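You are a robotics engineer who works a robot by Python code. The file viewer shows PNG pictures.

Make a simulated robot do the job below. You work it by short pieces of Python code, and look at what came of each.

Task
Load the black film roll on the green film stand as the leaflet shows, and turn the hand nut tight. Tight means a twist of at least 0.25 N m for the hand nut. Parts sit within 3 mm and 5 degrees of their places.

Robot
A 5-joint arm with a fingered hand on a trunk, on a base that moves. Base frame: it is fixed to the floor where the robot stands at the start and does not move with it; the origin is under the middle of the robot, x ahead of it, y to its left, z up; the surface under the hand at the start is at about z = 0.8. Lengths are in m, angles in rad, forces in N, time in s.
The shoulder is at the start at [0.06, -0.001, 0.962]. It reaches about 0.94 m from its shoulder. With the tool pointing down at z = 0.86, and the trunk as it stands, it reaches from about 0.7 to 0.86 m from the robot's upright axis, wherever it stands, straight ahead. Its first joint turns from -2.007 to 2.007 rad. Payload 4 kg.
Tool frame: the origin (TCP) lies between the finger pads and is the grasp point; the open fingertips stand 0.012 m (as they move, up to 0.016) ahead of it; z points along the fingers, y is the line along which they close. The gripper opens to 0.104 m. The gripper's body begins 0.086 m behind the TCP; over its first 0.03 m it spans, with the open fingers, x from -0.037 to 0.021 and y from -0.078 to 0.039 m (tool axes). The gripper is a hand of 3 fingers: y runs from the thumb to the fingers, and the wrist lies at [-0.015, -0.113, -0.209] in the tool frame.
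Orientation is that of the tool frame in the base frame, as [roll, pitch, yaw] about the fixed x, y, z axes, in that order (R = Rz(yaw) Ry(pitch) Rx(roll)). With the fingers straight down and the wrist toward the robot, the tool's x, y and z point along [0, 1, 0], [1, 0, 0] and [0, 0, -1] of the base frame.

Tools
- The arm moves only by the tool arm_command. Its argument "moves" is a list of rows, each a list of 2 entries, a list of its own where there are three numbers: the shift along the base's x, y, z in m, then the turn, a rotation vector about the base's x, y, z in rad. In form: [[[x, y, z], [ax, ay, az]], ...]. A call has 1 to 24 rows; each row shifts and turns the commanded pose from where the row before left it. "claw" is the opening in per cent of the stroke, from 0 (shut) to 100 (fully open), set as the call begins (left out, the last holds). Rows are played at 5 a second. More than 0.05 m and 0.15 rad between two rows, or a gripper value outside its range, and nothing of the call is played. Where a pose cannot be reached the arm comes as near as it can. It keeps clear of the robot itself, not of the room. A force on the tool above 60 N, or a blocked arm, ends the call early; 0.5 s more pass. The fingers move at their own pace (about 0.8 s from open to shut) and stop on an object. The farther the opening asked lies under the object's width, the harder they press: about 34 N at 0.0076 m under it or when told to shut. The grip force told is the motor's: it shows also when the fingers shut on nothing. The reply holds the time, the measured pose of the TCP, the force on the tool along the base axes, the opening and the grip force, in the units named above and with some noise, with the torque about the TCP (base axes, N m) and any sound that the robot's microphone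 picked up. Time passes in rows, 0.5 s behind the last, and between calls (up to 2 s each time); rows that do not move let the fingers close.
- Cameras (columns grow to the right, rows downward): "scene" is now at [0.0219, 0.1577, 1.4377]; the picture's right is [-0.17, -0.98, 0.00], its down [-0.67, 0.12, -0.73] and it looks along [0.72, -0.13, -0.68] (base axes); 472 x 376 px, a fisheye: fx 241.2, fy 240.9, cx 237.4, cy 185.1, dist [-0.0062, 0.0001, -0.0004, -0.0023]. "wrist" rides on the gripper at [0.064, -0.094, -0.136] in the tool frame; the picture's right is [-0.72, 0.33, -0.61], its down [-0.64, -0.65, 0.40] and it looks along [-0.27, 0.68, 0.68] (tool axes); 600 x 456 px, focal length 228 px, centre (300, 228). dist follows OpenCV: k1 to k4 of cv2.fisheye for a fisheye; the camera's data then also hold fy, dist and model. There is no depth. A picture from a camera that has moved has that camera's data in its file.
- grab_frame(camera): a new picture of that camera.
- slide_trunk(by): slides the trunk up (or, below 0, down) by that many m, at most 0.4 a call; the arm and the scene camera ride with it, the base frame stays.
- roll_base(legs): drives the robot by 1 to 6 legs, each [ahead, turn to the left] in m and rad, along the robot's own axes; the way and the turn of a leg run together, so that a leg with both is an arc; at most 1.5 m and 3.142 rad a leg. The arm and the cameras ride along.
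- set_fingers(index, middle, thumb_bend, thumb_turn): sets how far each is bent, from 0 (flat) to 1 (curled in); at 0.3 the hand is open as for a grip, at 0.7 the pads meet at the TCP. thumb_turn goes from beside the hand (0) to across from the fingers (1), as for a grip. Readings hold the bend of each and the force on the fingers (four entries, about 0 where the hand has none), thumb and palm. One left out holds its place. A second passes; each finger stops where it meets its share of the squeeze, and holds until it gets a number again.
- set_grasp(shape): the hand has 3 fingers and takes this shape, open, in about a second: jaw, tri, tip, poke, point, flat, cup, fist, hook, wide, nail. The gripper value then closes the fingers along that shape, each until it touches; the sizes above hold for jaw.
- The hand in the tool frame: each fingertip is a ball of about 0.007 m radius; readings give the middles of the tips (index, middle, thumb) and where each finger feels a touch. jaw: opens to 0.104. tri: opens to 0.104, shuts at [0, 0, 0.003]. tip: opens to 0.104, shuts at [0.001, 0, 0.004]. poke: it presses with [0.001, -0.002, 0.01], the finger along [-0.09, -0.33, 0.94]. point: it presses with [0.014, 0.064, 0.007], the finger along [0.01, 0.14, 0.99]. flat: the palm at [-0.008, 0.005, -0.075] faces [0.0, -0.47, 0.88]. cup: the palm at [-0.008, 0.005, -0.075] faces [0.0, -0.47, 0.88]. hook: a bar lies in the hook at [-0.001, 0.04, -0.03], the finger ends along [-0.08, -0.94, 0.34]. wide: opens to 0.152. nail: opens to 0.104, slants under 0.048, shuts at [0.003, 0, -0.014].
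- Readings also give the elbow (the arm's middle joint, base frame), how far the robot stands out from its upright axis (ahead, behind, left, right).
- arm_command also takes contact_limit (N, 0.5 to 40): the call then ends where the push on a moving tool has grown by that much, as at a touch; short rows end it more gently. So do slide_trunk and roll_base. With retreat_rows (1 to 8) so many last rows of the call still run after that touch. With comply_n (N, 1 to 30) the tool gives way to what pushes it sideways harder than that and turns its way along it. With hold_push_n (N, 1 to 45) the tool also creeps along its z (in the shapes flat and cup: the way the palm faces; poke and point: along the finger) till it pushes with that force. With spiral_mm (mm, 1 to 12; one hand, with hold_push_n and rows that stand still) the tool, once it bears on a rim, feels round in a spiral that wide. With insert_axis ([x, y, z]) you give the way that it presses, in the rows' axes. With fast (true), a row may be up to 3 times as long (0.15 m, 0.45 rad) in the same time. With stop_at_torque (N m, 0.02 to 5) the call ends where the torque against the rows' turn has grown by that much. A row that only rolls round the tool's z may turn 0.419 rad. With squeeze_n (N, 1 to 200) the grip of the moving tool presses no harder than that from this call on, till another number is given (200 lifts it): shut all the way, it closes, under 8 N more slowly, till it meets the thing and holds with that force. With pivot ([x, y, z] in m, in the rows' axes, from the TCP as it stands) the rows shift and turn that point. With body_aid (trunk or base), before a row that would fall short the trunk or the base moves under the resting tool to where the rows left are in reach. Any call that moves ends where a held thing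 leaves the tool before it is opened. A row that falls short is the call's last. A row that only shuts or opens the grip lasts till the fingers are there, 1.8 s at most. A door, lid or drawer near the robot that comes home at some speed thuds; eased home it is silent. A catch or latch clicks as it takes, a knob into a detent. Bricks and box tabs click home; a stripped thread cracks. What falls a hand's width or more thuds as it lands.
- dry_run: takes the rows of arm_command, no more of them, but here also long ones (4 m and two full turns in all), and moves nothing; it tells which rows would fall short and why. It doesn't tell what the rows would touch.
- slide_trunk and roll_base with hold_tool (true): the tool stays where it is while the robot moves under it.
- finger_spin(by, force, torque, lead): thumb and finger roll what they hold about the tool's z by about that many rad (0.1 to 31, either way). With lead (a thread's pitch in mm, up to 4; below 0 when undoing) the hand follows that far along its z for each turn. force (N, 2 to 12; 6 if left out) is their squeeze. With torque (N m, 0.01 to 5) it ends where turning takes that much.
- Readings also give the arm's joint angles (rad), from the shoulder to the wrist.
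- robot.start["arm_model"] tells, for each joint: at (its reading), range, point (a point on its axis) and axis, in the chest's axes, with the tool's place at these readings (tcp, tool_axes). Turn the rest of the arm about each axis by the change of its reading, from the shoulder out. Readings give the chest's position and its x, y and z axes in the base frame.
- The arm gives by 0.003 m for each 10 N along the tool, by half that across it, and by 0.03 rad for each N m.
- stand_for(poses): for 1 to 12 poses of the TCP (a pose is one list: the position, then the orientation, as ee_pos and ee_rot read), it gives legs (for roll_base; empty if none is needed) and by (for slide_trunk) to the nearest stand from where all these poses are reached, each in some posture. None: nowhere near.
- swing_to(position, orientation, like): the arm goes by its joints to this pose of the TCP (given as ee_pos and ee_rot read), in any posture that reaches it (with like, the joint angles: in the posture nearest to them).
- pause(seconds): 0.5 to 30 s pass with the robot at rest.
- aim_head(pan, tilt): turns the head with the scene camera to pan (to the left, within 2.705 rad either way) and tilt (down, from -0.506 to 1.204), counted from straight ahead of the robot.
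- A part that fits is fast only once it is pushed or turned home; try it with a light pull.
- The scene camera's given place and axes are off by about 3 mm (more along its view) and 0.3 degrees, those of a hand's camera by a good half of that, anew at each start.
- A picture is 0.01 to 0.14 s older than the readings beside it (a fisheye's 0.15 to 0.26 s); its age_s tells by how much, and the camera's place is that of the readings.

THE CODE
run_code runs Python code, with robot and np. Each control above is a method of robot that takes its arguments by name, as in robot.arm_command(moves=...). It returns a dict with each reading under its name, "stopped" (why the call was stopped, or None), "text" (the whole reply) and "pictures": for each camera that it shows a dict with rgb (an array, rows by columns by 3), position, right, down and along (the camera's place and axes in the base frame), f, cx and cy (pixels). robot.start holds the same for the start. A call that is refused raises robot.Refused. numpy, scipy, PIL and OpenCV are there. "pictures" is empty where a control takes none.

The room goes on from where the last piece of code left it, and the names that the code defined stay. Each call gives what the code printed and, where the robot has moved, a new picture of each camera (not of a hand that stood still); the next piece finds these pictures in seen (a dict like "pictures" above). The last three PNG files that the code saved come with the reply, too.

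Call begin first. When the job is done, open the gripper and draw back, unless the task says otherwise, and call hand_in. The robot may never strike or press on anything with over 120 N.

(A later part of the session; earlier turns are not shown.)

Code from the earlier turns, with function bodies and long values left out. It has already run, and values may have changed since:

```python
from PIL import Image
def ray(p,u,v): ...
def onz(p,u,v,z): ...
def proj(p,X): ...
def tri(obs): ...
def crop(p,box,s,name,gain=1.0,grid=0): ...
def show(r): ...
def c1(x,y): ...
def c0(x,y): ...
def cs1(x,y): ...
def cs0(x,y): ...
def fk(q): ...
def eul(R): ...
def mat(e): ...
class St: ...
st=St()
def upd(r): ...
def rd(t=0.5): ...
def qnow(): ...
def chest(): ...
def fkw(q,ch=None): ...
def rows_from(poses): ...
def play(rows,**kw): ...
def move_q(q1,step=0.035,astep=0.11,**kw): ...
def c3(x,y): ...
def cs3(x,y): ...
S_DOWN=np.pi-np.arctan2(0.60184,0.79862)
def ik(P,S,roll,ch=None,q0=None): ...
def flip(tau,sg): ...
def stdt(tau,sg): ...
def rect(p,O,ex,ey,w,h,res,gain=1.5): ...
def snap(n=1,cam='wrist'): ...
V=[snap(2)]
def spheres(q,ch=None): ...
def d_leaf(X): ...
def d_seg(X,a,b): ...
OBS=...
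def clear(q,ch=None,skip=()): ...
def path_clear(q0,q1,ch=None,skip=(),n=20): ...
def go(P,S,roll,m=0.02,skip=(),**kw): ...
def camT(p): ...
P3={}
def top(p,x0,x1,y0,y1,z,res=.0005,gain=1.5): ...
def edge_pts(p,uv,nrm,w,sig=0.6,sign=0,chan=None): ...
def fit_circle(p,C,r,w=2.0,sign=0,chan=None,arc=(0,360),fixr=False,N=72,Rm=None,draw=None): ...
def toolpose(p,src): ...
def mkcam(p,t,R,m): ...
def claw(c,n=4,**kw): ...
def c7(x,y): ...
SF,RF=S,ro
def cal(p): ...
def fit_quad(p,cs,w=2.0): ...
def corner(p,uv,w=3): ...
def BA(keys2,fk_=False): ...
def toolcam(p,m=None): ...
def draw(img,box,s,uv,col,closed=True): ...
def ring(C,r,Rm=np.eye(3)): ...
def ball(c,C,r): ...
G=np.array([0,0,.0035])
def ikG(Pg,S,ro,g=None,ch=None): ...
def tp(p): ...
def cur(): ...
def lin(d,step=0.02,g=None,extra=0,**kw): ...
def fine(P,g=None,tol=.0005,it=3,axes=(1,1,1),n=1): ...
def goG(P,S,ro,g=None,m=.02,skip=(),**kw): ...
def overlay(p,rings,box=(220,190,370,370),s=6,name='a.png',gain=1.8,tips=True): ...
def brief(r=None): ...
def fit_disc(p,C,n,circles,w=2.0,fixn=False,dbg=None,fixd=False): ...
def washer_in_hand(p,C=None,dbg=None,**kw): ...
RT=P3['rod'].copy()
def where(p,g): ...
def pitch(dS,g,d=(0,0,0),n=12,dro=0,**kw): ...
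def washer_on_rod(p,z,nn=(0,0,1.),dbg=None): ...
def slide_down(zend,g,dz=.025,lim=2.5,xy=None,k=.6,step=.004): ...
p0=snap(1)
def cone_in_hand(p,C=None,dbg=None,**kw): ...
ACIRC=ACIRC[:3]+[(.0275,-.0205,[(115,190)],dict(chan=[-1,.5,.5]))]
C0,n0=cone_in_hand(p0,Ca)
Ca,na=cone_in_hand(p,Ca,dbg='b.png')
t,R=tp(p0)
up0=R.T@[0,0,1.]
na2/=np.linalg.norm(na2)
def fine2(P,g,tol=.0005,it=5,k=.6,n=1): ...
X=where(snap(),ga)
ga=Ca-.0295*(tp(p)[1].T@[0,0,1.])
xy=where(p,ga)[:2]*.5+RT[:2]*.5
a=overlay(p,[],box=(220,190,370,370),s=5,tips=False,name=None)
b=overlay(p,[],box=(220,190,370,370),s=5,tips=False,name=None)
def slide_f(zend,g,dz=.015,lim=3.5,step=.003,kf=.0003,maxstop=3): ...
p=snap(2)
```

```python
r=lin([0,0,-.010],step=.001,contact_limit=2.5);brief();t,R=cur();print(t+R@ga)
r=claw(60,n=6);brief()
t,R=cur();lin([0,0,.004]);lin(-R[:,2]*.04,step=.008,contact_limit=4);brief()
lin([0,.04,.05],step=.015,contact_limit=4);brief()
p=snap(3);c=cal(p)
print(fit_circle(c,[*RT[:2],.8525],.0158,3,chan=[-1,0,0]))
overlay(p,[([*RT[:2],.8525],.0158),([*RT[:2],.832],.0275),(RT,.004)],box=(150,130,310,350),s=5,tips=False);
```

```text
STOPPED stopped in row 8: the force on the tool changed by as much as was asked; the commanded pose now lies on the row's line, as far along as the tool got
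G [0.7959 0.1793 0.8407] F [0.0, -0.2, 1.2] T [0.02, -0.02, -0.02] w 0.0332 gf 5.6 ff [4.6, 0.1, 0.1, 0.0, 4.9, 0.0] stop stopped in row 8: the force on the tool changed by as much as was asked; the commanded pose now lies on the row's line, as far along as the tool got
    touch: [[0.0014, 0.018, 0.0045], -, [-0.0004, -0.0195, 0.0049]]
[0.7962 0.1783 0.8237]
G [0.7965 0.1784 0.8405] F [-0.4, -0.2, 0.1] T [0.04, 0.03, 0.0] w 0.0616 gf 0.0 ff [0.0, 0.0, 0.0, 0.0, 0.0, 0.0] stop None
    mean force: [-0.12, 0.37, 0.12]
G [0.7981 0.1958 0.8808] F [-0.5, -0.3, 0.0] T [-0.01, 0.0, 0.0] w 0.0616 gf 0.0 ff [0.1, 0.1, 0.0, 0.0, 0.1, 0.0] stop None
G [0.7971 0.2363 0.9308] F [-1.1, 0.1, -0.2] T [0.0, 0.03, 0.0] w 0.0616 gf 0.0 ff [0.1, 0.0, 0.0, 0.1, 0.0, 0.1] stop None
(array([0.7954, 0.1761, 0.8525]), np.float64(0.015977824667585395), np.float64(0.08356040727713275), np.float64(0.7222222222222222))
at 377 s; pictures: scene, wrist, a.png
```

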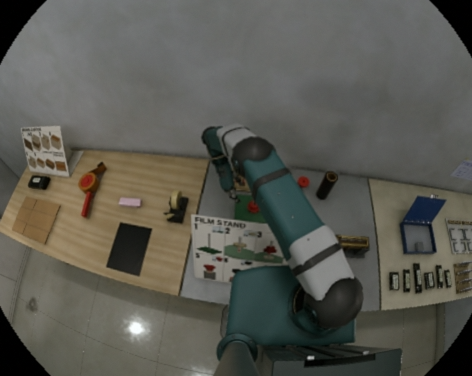

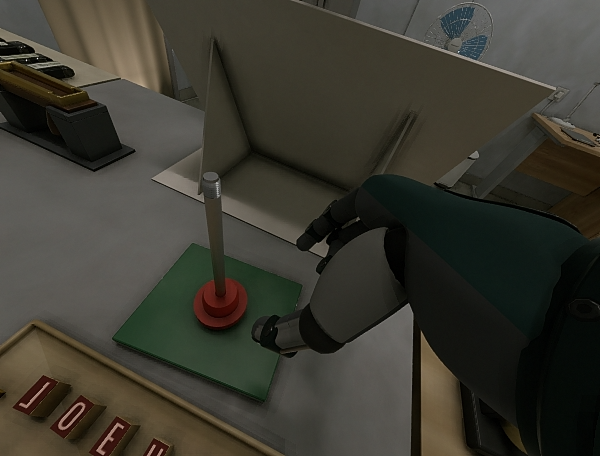

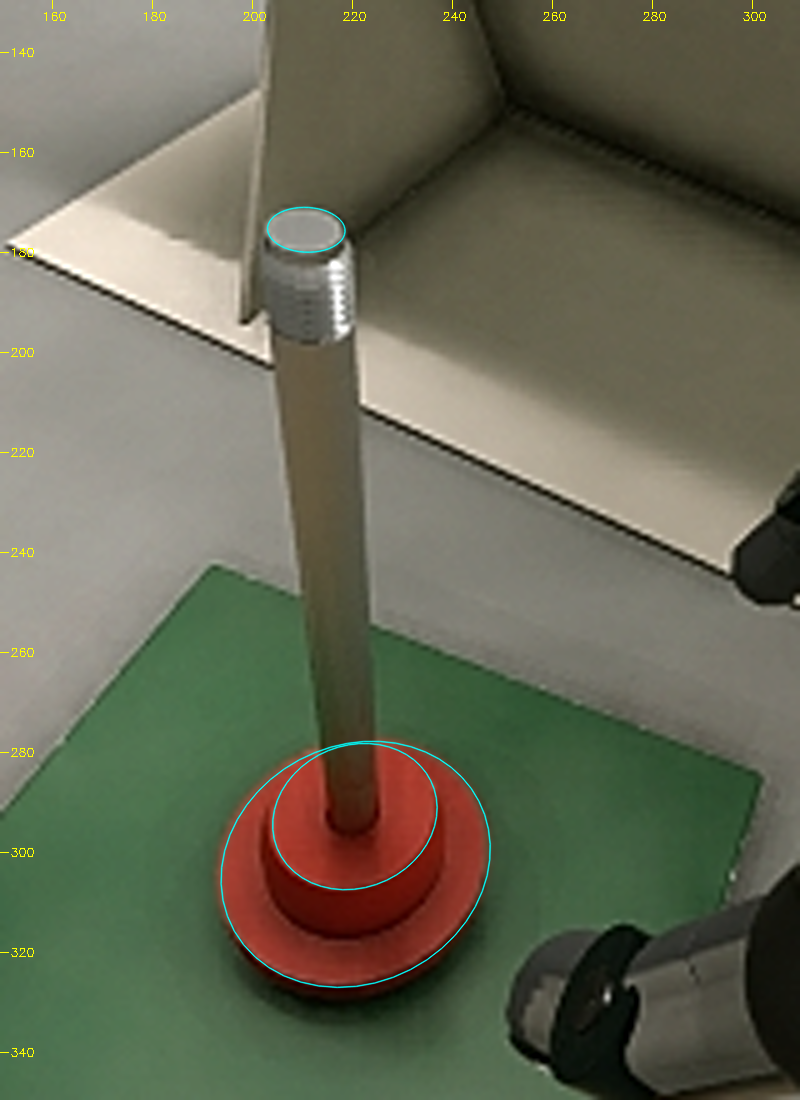

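```python
goG([.79,.25,1.08],SF,RF)
goG([.76,.12,1.2],SF-.1,RF)
goG([.78,.03,1.22],S_DOWN+.5,-1.2)
upd(robot.set_grasp(shape='tri'));claw(80,n=2)
goG([.84,-.10,1.08],S_DOWN,0)
goG([.83,-.17,1.02],S_DOWN,0);pr1=snap(3)
goG([.89,-.185,1.02],S_DOWN,0);pr2=snap(3)
RL=tri([(cal(V[5]),287,265),(cal(V[2]),414.5,437.5),(cal(V[6]),379.5,360.5)]);print(RL)
RL=RL[0]
tl=[]
for p in (pr1,pr2):
    c=cal(p);u,v=proj(c,RL)[0].astype(int)
    tl.append(overlay(p,[(RL,.0285),(RL,.019),([*RL[:2],.801],.0285)],box=(u-85,v-50,u+45,v+110),s=6,name=None,tips=False,gain=2.5))
Image.fromarray(np.hstack(tl)).save('a.png')
```

```text
(array([ 0.8988, -0.1389,  0.9495]), [array([ 1.1, -0.7]), array([-0.2,  0.9]), array([-0.9, -0.7])])
at 393 s; pictures: scene, wrist, a.png
```

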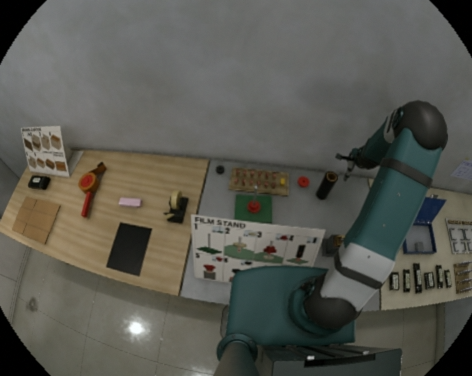

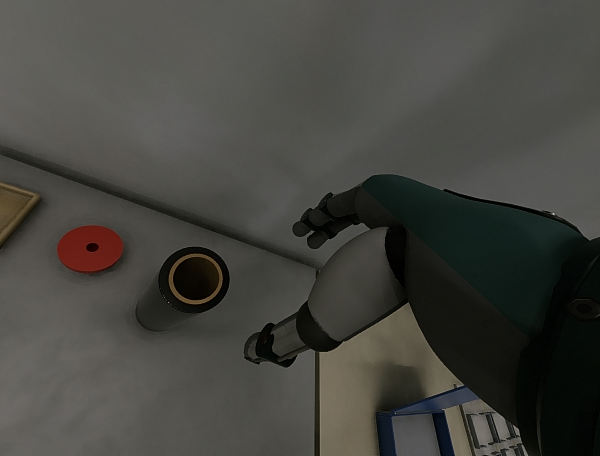

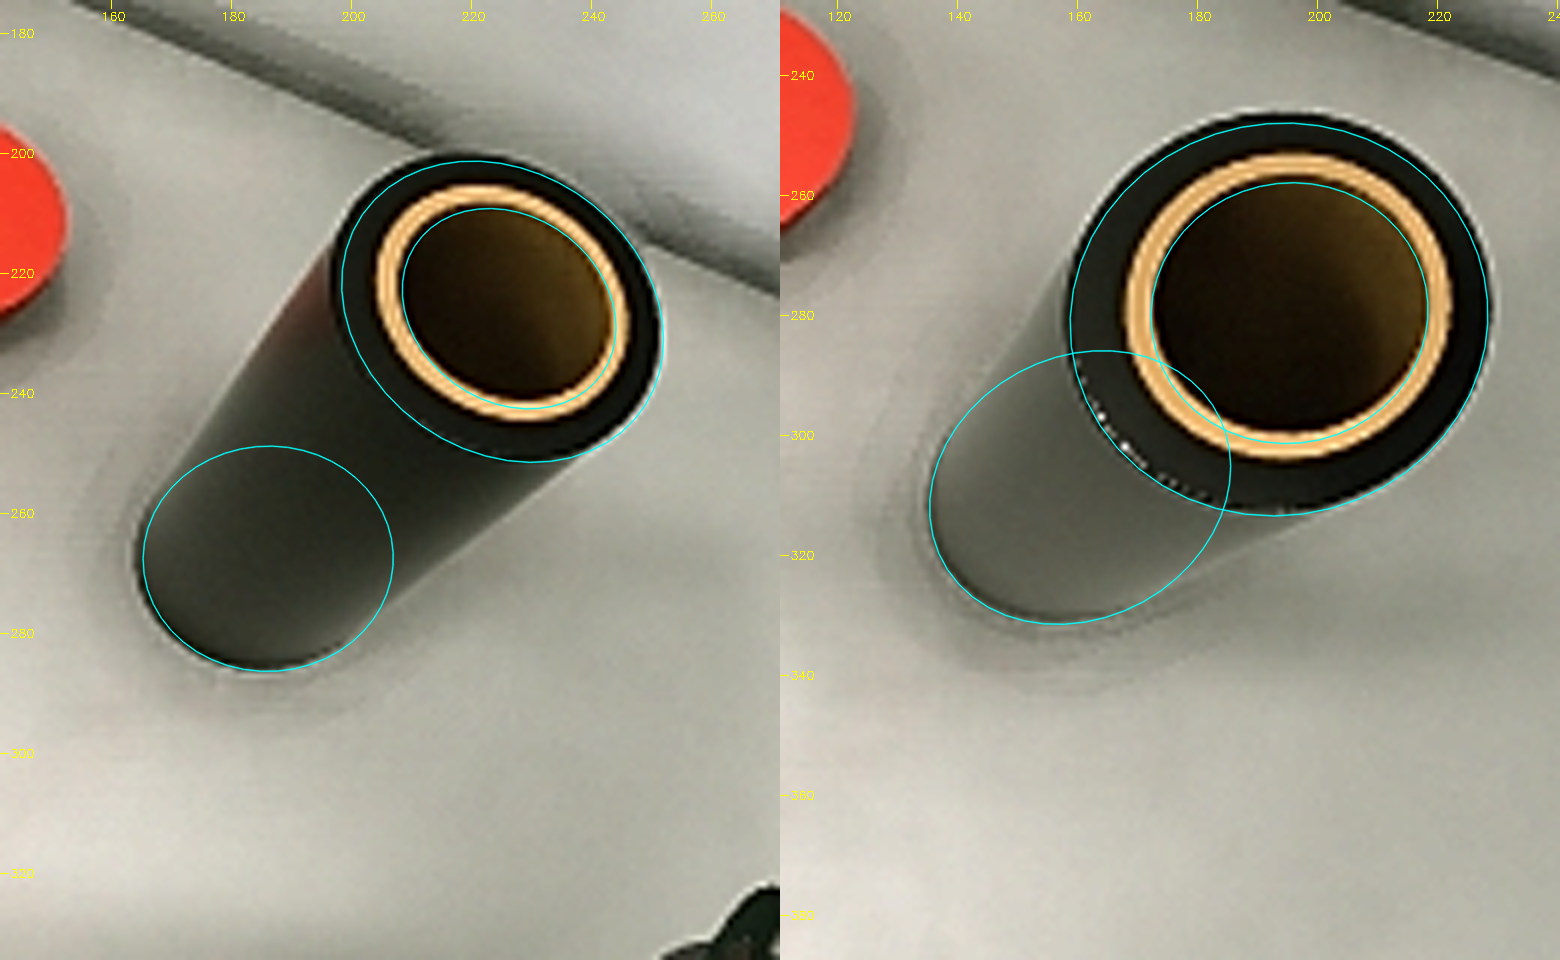

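```python
o=[]
for p in (pr1,pr2,V[5],V[2]):
    c=cal(p);C,r_,e,fr=fit_circle(c,RL,.0222,3,sign=-1);C2,r2,e2,_=fit_circle(c,C,.019,2,sign=1);print(C,r_,e,C2,r2,e2);o.append((c,*proj(c,C)[0]))
RL,e=tri(o);print(RL,e)
goG(RL+[0,0,.035],S_DOWN,0,skip=('roll',))
p=fine(RL+[0,0,.025],tol=.001,it=1,n=2);print(st.r['grip_width'],clear(qnow()))
c=cal(p);print(fit_circle(c,RL,.0222,2,sign=-1,arc=(20,200)))
overlay(p,[(RL,.029),(RL,.019)],s=5,gain=2.5);
```

```text
[ 0.8998 -0.1377  0.9495] 0.02223180933270125 0.060083634455694555 [ 0.8998 -0.1378  0.9495] 0.01895510900755848 0.04631472505091124
[ 0.9001 -0.1388  0.9495] 0.022305728427293902 0.06239584035879911 [ 0.9001 -0.1387  0.9495] 0.019058390704940486 0.05073561813036795
[ 0.8987 -0.1382  0.9495] 0.022196300177237335 0.06263290125653354 [ 0.8988 -0.1382  0.9495] 0.018935741319532868 0.0403542687612595
[ 0.8988 -0.1395  0.9495] 0.02241698751717154 0.07008098543393547 [ 0.8988 -0.1395  0.9495] 0.018791851679752395 0.042883530115003676
[ 0.8989 -0.138   0.9504] [array([0.4, 0.4]), array([-0.9,  0.8]), array([ 0.4, -0.5]), array([ 0.2, -0.4])]
fine err [-0.511   0.2827 -1.0854]
0.0844 {'leaf': (0.172, 'fore'), 'wall': (0.049, 'h10'), 'table': (0.189, 'h10'), 'rod': (0.221, 'h6'), 'roll': (0.041, 'h10')}
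(array([ 0.8999, -0.138 ,  0.9504]), np.float64(0.022164981929063722), np.float64(0.0715548496377347), np.float64(1.0))
at 395 s; pictures: scene, wrist, a.png
```

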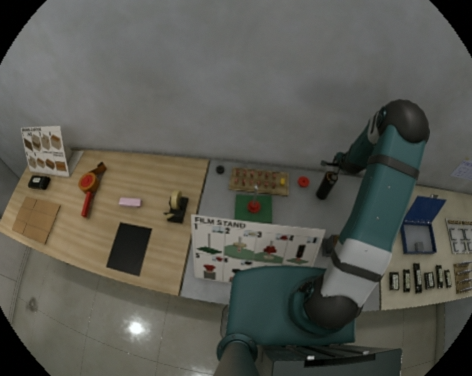

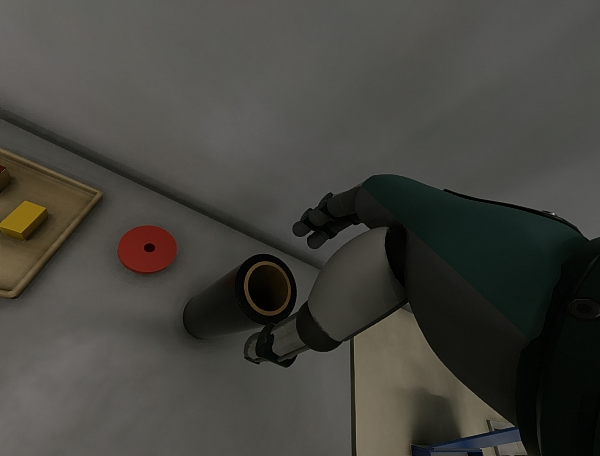

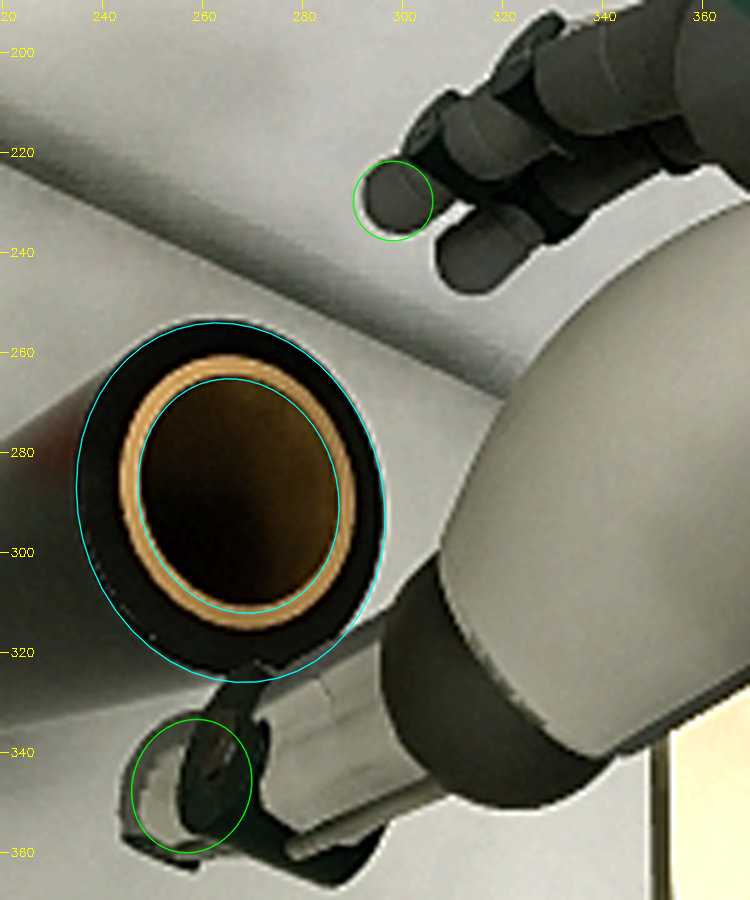

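```python
RL[0]=.8995
X=where(p,G);r=lin([RL[0]-X[0],RL[1]-X[1],.932-X[2]],step=.005,contact_limit=3);brief()
p0=snap(2);print(where(p0,G))
r=claw(0,n=8,squeeze_n=16);brief();print(r['fingertips'])
lin([0,0,.012],step=.003);r=rd(1.5);brief()
p1=snap(3)
Image.fromarray(np.hstack([overlay(p0,[(RL,.029)],box=(150,190,370,370),s=3.5,gain=2.5,name=None),overlay(p1,[],box=(150,190,370,370),s=3.5,gain=2.5,name=None)])).save('a.png')
```

```text
G [ 0.8996 -0.1377  0.9331] F [0.0, 0.2, 0.4] T [0.01, -0.02, 0.03] w 0.0844 gf 0.1 ff [0.0, 0.1, 0.0, 0.1, 0.0, 0.0] stop None
[ 0.8991 -0.1384  0.9333]
G [ 0.8994 -0.1386  0.9328] F [-0.2, -0.8, -0.3] T [-0.04, 0.0, -0.01] w 0.0483 gf 15.8 ff [8.4, 7.9, 0.1, 0.0, 16.3, 0.0] stop None
    mean force: [-0.06, -0.26, 0.18]
    touch: [[0.0085, 0.0261, 0.0041], [-0.0075, 0.0261, 0.0045], [0.0011, -0.03, 0.003]]
[[0.0095, 0.0301, 0.0047], [-0.009, 0.0301, 0.0042], [0.0002, -0.0344, 0.003]]
G [ 0.8999 -0.1382  0.9459] F [-0.2, 0.6, -2.1] T [-0.04, -0.02, -0.01] w 0.0483 gf 16.2 ff [8.2, 7.8, 0.0, 0.0, 16.1, 0.1] stop None
    mean force: [-0.14, 0.03, -1.81]
    touch: [[0.0095, 0.0263, 0.004], [-0.0071, 0.0262, 0.0038], [0.0015, -0.0298, 0.0035]]
at 404 s; pictures: scene, wrist, a.png
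```

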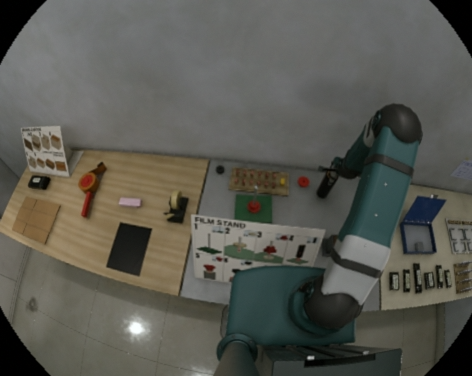

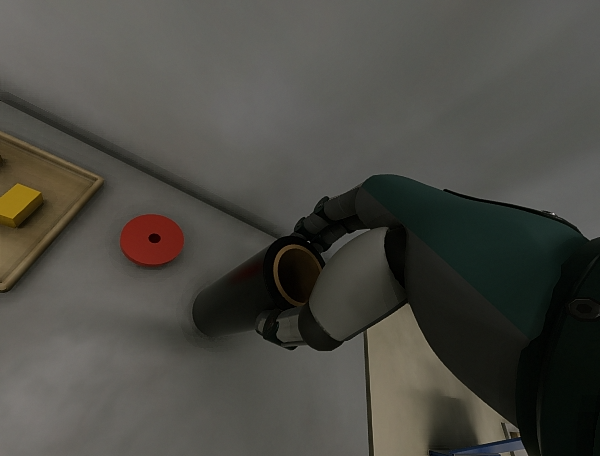

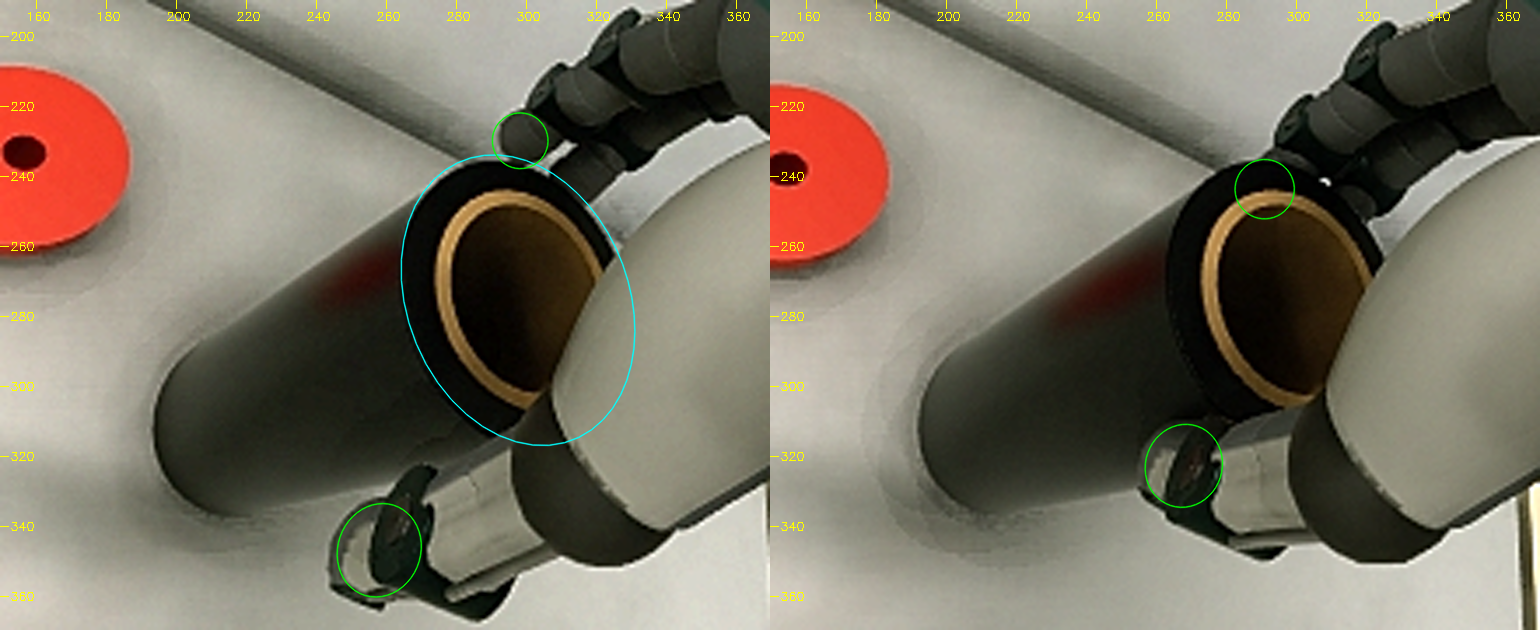

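```python
RCIRC=[(.0222,0,[(50,265)],dict(sign=-1)),(.019,0,[(50,265)],dict(sign=1)),(.029,-.1495,[(135,265)],dict(sign=1))]
def roll_in_hand(p,C=None,n=None,dbg=None):
    t,R=tp(p);up=R.T@[0,0,1.]
    if C is None: C=G+.0172*up
    C,n,e,dr=fit_disc(p,C,up if n is None else n,RCIRC,dbg=dbg,w=2.5);print('top',C*1000,'bottom',(C-.1495*n)*1000,'world',t+R@C,t+R@(C-.1495*n),'normal',R@n,round(e,2));return C,n
roll_in_hand(p0);Cr,nr=roll_in_hand(p1)
lin([-.02,0,.20],step=.02)
OBS.pop('roll')
goG([.83,.03,1.155],S_DOWN,0,step=.02)
goG([.795,.125,1.155],S_DOWN,0,step=.015)
p=snap(3);Cr,nr=roll_in_hand(p,Cr,nr);brief()
c=cal(p);print(fit_circle(c,[*RT[:2],.832],.0275,3,chan=[-1,.5,.5]))
overlay(p,[(RT,.004),([*RT[:2],.832],.0275)],box=(100,220,370,400),s=5,tips=False,gain=2.);
```

```text
top [ -0.4908  -0.0055 -13.0169] bottom [ -0.4179  -0.3987 136.4826] world [ 0.8989 -0.1389  0.9498] [ 0.8986 -0.1388  0.8003] normal [ 0.0026 -0.001   1.    ] 0.07
top [  0.1586  -0.7365 -13.0863] bottom [  1.0825  -0.7145 136.4108] world [ 0.899  -0.1379  0.9628] [ 0.8993 -0.1371  0.8133] normal [-0.002  -0.0053  1.    ] 0.06
top [  0.4047  -0.7529 -13.1478] bottom [  1.2298  -0.7629 136.3499] world [0.7937 0.127  1.1729] [0.7941 0.1281 1.0234] normal [-0.0023 -0.0074  1.    ] 0.07
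G [0.7948 0.127  1.156 ] F [0.5, 0.1, -1.8] T [0.0, -0.01, -0.01] w 0.0482 gf 16.7 ff [8.3, 7.8, 0.0, 0.0, 16.0, 0.1] stop None
    mean force: [0.02, -0.32, -1.74]
    touch: [[0.0092, 0.0258, 0.0042], [-0.0072, 0.0258, 0.0043], [0.0014, -0.0299, 0.0034]]
(array([0.7957, 0.1758, 0.832 ]), np.float64(0.02771684950215553), np.float64(0.05962125817327048), np.float64(0.9305555555555556))
at 411 s; pictures: scene, wrist, a.png
```

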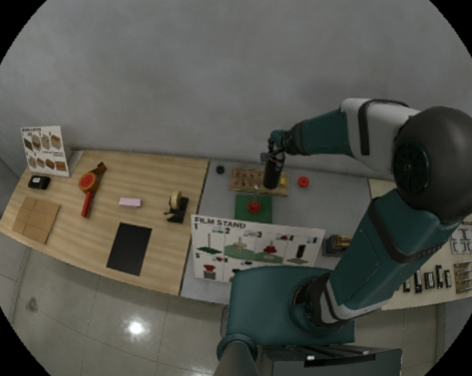

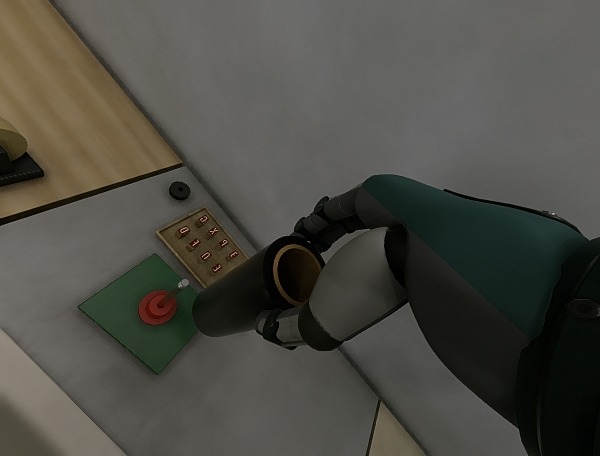

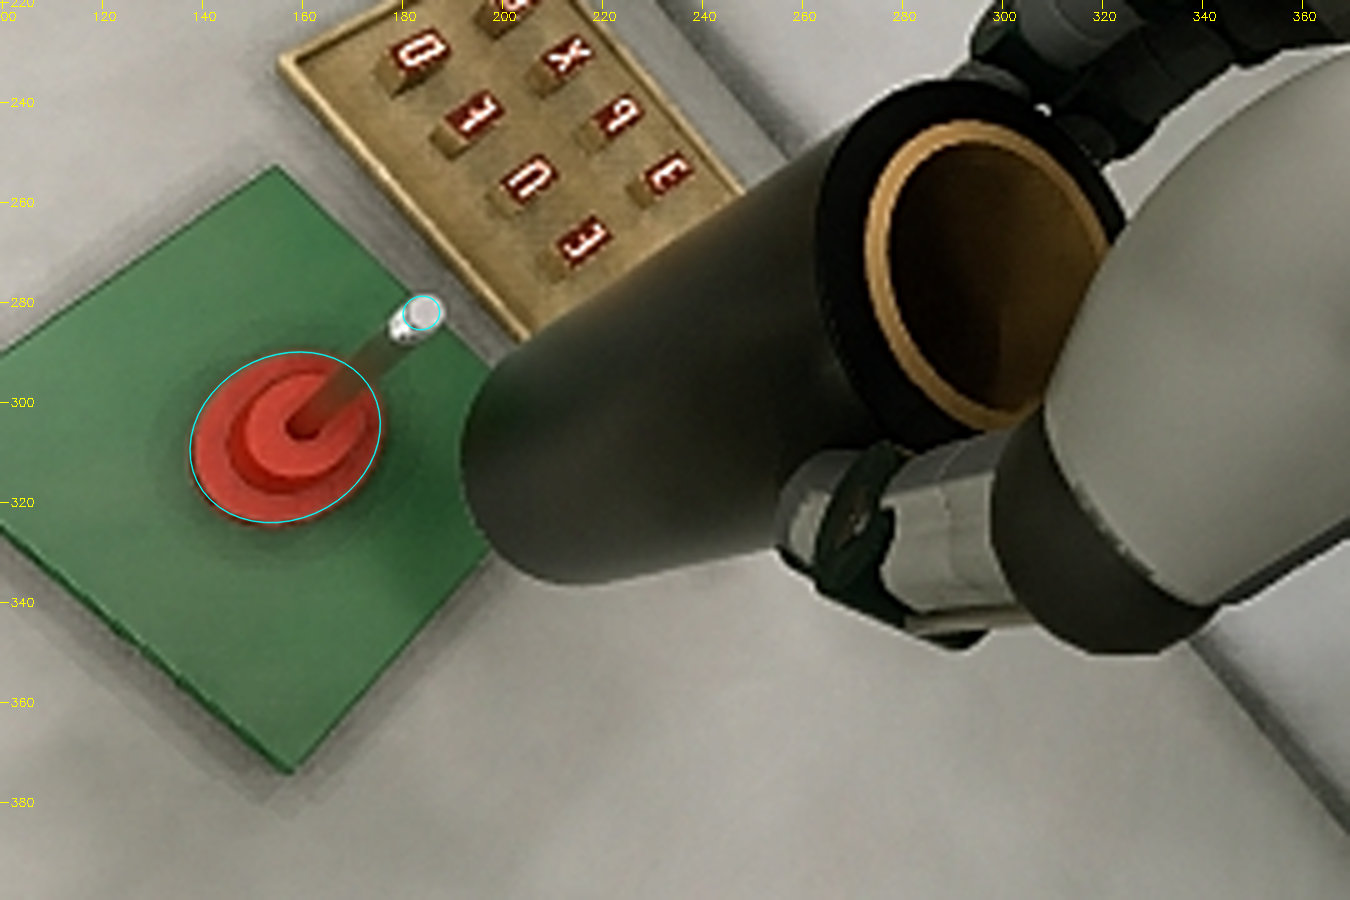

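```python
gr=Cr-.1495*nr
CX=np.array([.7956,.1765])
q,ok=ikG([*CX,.832],S_DOWN,0,gr);print(ok,q,clear(q))
goG([*CX,1.02],S_DOWN,0,g=gr,step=.01)
p=fine2([*CX,1.012],gr,tol=.001,it=2)
r=lin([0,0,-.075],step=.006,contact_limit=3);brief();p=snap();print(where(p,gr))
if not r['stopped']:
    X=where(p,gr);r=lin([CX[0]-X[0],CX[1]-X[1],.860-X[2]],step=.006,g=gr,contact_limit=3);brief()
p=fine2([*CX,.858],gr,tol=.0006,it=3,n=2);roll_in_hand(p,Cr,nr)
overlay(p,[(RT,.004),([*CX,.832],.0275)],box=(150,220,370,400),s=5,tips=False,gain=2.);
```

```text
True [-0.3266  0.6824  2.2876 -0.4742  0.    ] {'leaf': (0.043, 'h6'), 'wall': (0.166, 'h10'), 'table': (0.176, 'h10'), 'rod': (0.014, 'h5')}
fine err [-0.0013  0.4964 -3.5293] 1
G [0.7969 0.1758 1.0728] F [-0.2, 0.7, -2.4] T [0.01, -0.01, 0.04] w 0.0482 gf 15.9 ff [8.3, 8.0, 0.0, 0.1, 16.0, 0.0] stop None
    touch: [[0.0088, 0.0255, 0.004], [-0.0075, 0.0259, 0.0036], [0.001, -0.0299, 0.0033]]
[0.7956 0.1769 0.9401]
G [0.7968 0.1746 0.9933] F [-0.5, -0.1, -0.6] T [-0.01, 0.0, 0.0] w 0.0482 gf 15.4 ff [8.2, 7.8, 0.0, 0.1, 16.0, 0.1] stop None
    touch: [[0.0096, 0.0256, 0.0039], [-0.0071, 0.0249, 0.0042], [0.0016, -0.0297, 0.0033]]
fine err [-0.1709  0.1355 -0.8176] 3
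top [  0.4847  -0.7426 -13.1205] bottom [  1.1146  -0.7229 136.3781] world [0.7958 0.1755 1.0083] [0.7958 0.1763 0.8588] normal [-0.     -0.0053  1.    ] 0.07
at 426 s; pictures: scene, wrist, a.png
```

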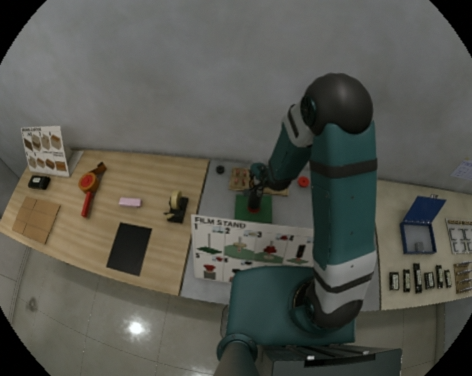

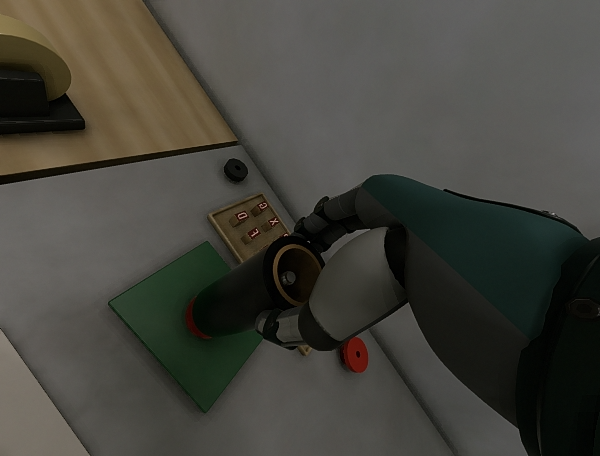

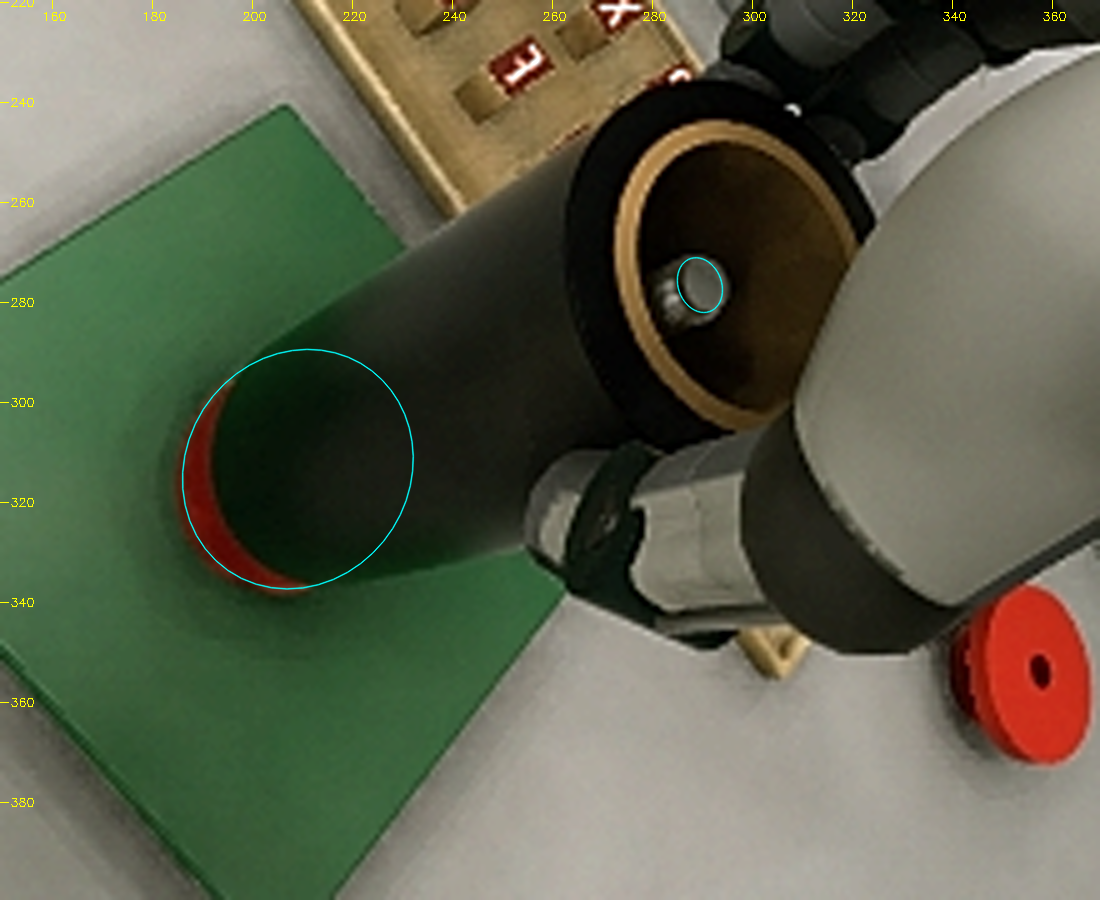

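```python
r=lin([0,0,-.033],step=.0015,contact_limit=4);brief()
p=snap(3);print(where(p,gr));brief();C_,n_=roll_in_hand(p,Cr,nr)
overlay(p,[(RT,.004),([*CX,.832],.0275)],box=(150,220,370,400),s=5,tips=False,gain=2.);
```

```text
STOPPED stopped in row 20: the force on the tool changed by as much as was asked; the commanded pose now lies on the row's line, as far along as the tool got
G [0.7974 0.1757 0.9647] F [-0.3, 0.8, -0.7] T [0.0, -0.02, 0.0] w 0.0481 gf 16.1 ff [8.2, 8.0, 0.0, 0.0, 16.1, 0.0] stop stopped in row 20: the force on the tool changed by as much as was asked; the commanded pose now lies on the row's line, as far along as the tool got
    touch: [[0.0084, 0.0258, 0.0042], [-0.0063, 0.0259, 0.0039], [0.001, -0.0302, 0.0033]]
[0.7962 0.1768 0.8317]
G [0.7975 0.1756 0.9647] F [-0.1, -0.2, -0.4] T [0.01, 0.01, 0.0] w 0.0481 gf 16.3 ff [8.3, 8.0, 0.1, 0.0, 16.1, 0.0] stop None
    mean force: [0.05, 0.28, -1.23]
    touch: [[0.0089, 0.0266, 0.0047], [-0.0072, 0.0259, 0.0046], [0.0019, -0.0307, 0.0027]]
top [  0.5843  -0.6813 -13.1483] bottom [  0.7994  -0.8551 136.3514] world [0.7963 0.176  0.9812] [0.7962 0.1763 0.8317] normal [ 0.0002 -0.002   1.    ] 0.08
at 431 s; pictures: scene, wrist, a.png
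```

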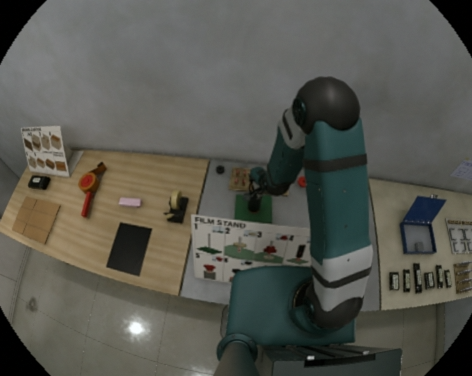

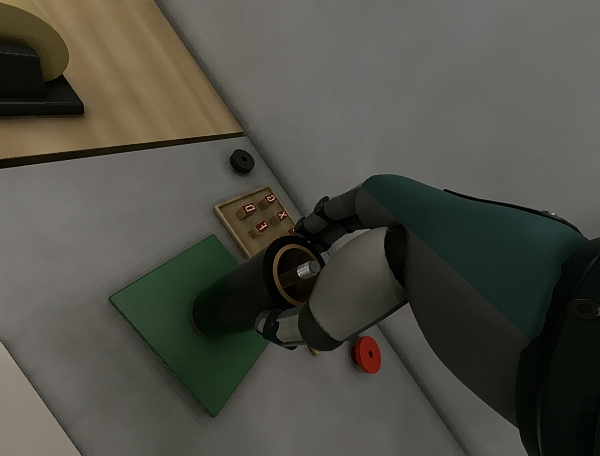

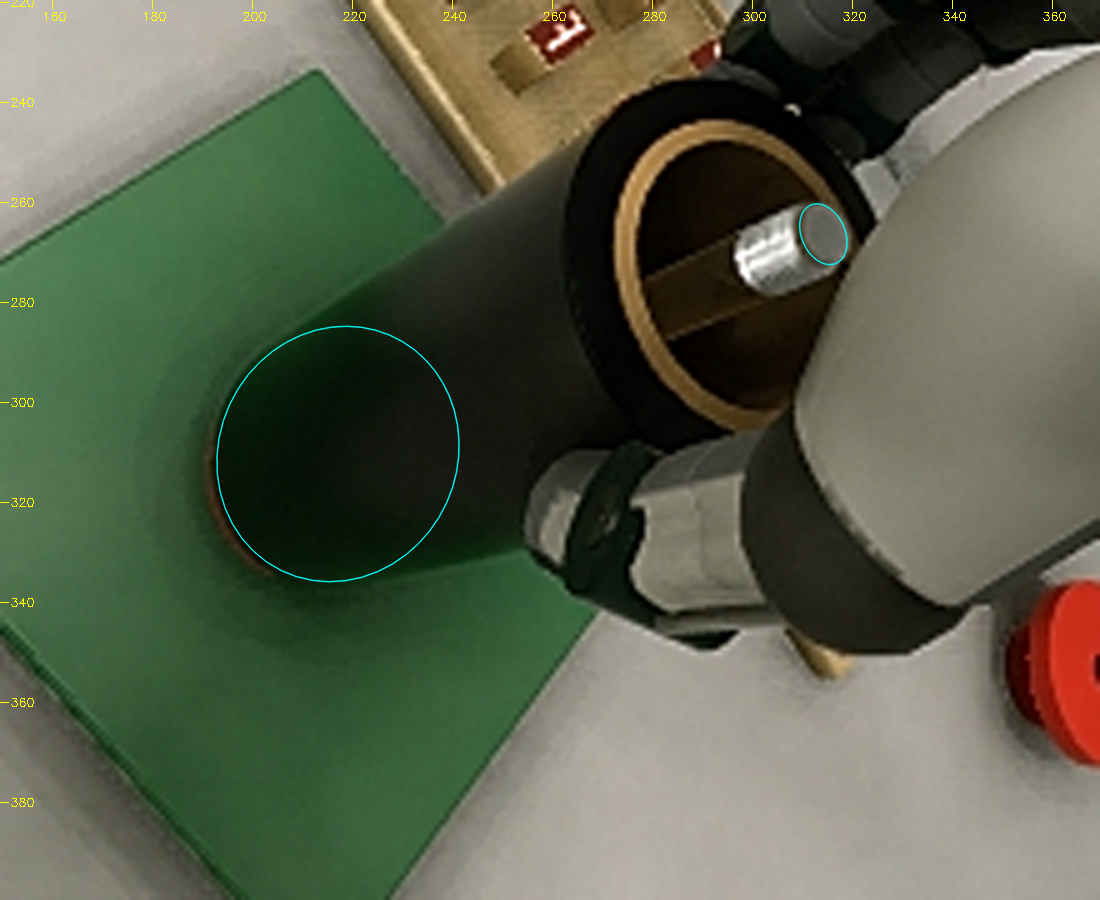

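```python
lin([0,0,-.0006]);r=claw(78,n=6);brief()
lin([0,0,.075],step=.01,contact_limit=4);brief()
p=snap(2);c=cal(p);print('roll top',fit_circle(c,[*CX,.9812],.0222,2,sign=-1))
a=overlay(p,[(RT,.004),([*CX,.9812],.0222)],box=(150,220,370,400),s=3.5,tips=False,gain=2.,name=None)
OBS['stack']=lambda X:d_seg(X,(*CX,.82),(*CX,.97))-.03
B=P3['coneB'].copy()
goG([.87,.03,1.05],S_DOWN,0)
claw(62,n=2)
goG([.92,-.06,.90],S_DOWN,0)
pB=snap(3);c=cal(pB);print(fit_circle(c,B,.0053,2,sign=1),fit_circle(c,B,.0275,2,chan=[-1,.5,.5],arc=(-60,120)))
im=crop(pB,(0,0,400,400),2,None,2.)
for z in (.801,):
    ys=np.linspace(-.25,.25,20);draw(im,(0,0),2,proj(c,np.c_[1.024+.04*ys,ys,z+0*ys]),(0,255,255),False)
Image.fromarray(im).save('b.png');Image.fromarray(a).save('a.png')
q,ok=ikG([*B[:2],.825],S_DOWN,0);print(clear(q))
```

```text
G [0.7972 0.1756 0.9642] F [-0.6, 0.0, 0.4] T [-0.01, 0.01, -0.01] w 0.0822 gf 0.1 ff [0.0, 0.0, 0.0, 0.0, 0.0, 0.0] stop None
    mean force: [0.27, 0.0, 0.03]
G [0.7964 0.176  1.0392] F [-0.4, -0.4, 0.5] T [0.0, 0.01, -0.03] w 0.0822 gf 0.1 ff [0.0, 0.0, 0.0, 0.0, 0.0, 0.1] stop None
roll top (array([0.7959, 0.1761, 0.9812]), np.float64(0.022164476239201862), np.float64(0.06463151489821375), np.float64(1.0))
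(array([ 0.9472, -0.0465,  0.8295]), np.float64(0.005271756168076656), np.float64(0.04185274374847771), np.float64(1.0)) (array([ 0.9467, -0.0465,  0.8295]), np.float64(0.027715003142818377), np.float64(0.07180892696836186), np.float64(0.9166666666666666))
{'leaf': (0.137, 'fore'), 'wall': (0.005, 'h10'), 'table': (0.036, 'h10'), 'rod': (0.126, 'h6'), 'stack': (0.101, 'h6')}
at 442 s; pictures: scene, wrist, b.png, a.png
```

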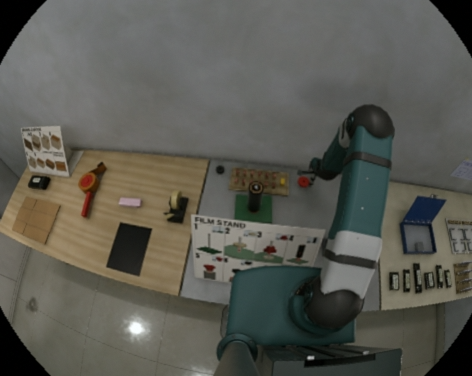

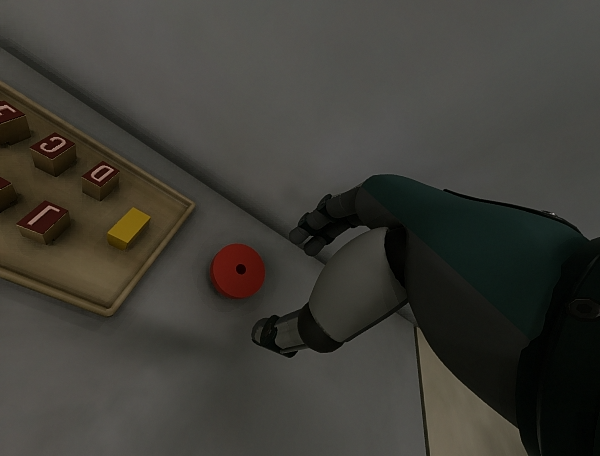

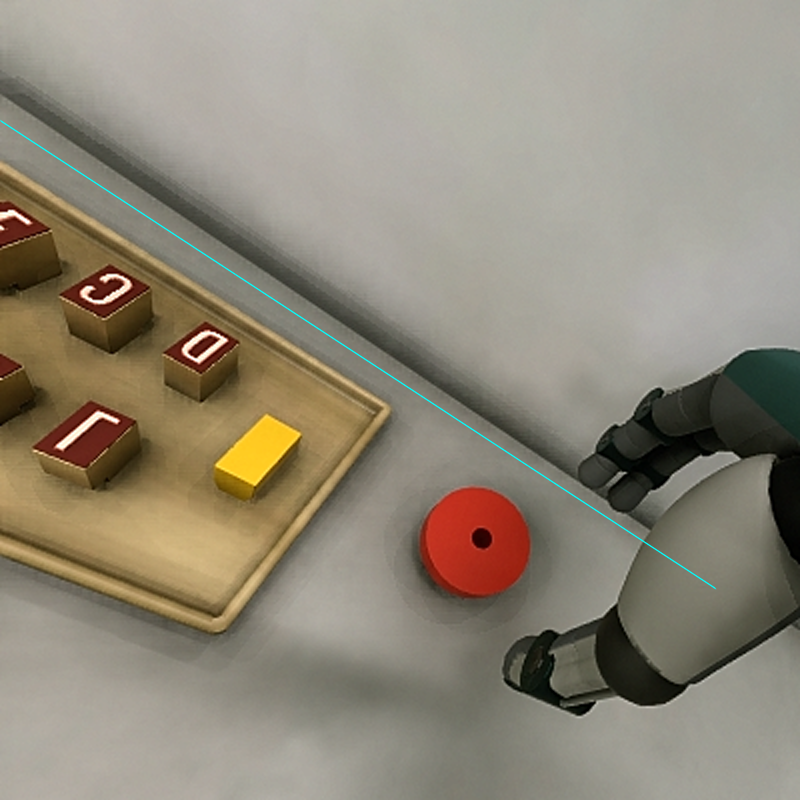

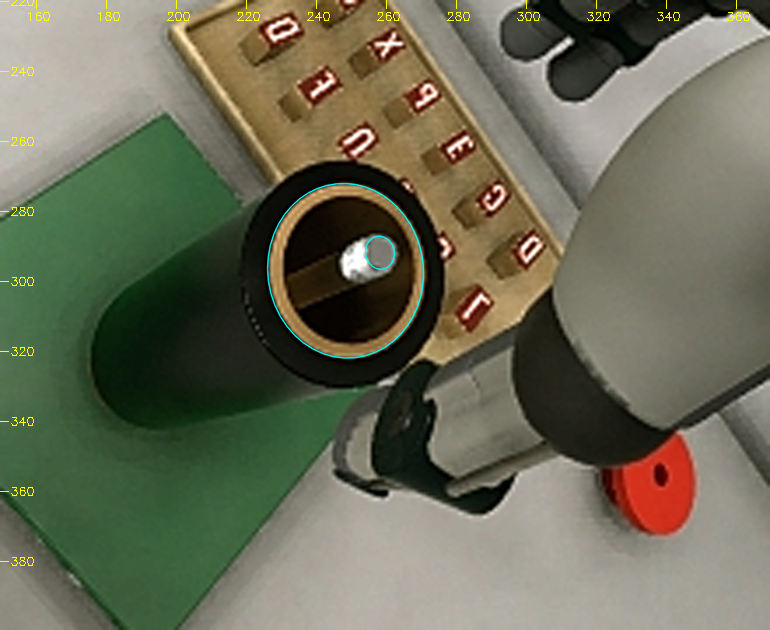

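```python
print([onz(c,u,v,.801) for u,v in [(50,80),(150,148),(270,222)]])
OBS['wall']=lambda X:1.036+0.03*X[1]-X[0]
B=np.array([.9466,-.0466,.830])
claw(66,n=2,squeeze_n=10)
goG(B+[0,0,.025],S_DOWN,0,m=.012)
p=fine(B+[0,0,.016],tol=.001,it=1,n=2);c=cal(p);B2,r_,e,fr=fit_circle(c,B,.0053,2,sign=1);print(B2,r_)
X=where(p,G);r=lin([B2[0]-X[0],B2[1]-X[1],.8248-X[2]],step=.004,contact_limit=2.5);brief()
p0=snap(2);print(where(p0,G))
BCIRC=[(.0277,0,[(100,250)],dict(chan=[-1,0,0])),(.0053,0,[(0,360)],dict(sign=1))]
def coneB_in_hand(p,C=None,n=None,dbg=None):
    t,R=tp(p);up=R.T@[0,0,1.]
    if C is None: C=R.T@(B2-t)
    C,n,e,dr=fit_disc(p,C,up if n is None else n,BCIRC,dbg=dbg,w=2.5);print('top',C*1000,'world',t+R@C,'normal',R@n,round(e,2));return C,n
Cb0,nb0=coneB_in_hand(p0,dbg='a.png')
```

```text
[array([1.0442, 0.1882, 0.801 ]), array([1.0394, 0.0917, 0.801 ]), array([ 1.0424, -0.069 ,  0.801 ])]
fine err [-0.0889 -0.6279 -0.6701]
[ 0.9465 -0.047   0.83  ] 0.005307152288678022
G [ 0.9447 -0.0468  0.8262] F [-1.1, 0.6, -0.4] T [0.03, 0.0, -0.03] w 0.0688 gf 0.0 ff [0.0, 0.1, 0.0, 0.1, 0.0, 0.0] stop None
[ 0.9449 -0.0465  0.8263]
top [-0.2986  1.671   0.4407] world [ 0.9465 -0.0471  0.8294] normal [-0.0003 -0.0094  1.    ] 0.06
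at 448 s; pictures: scene, wrist, a.png
```

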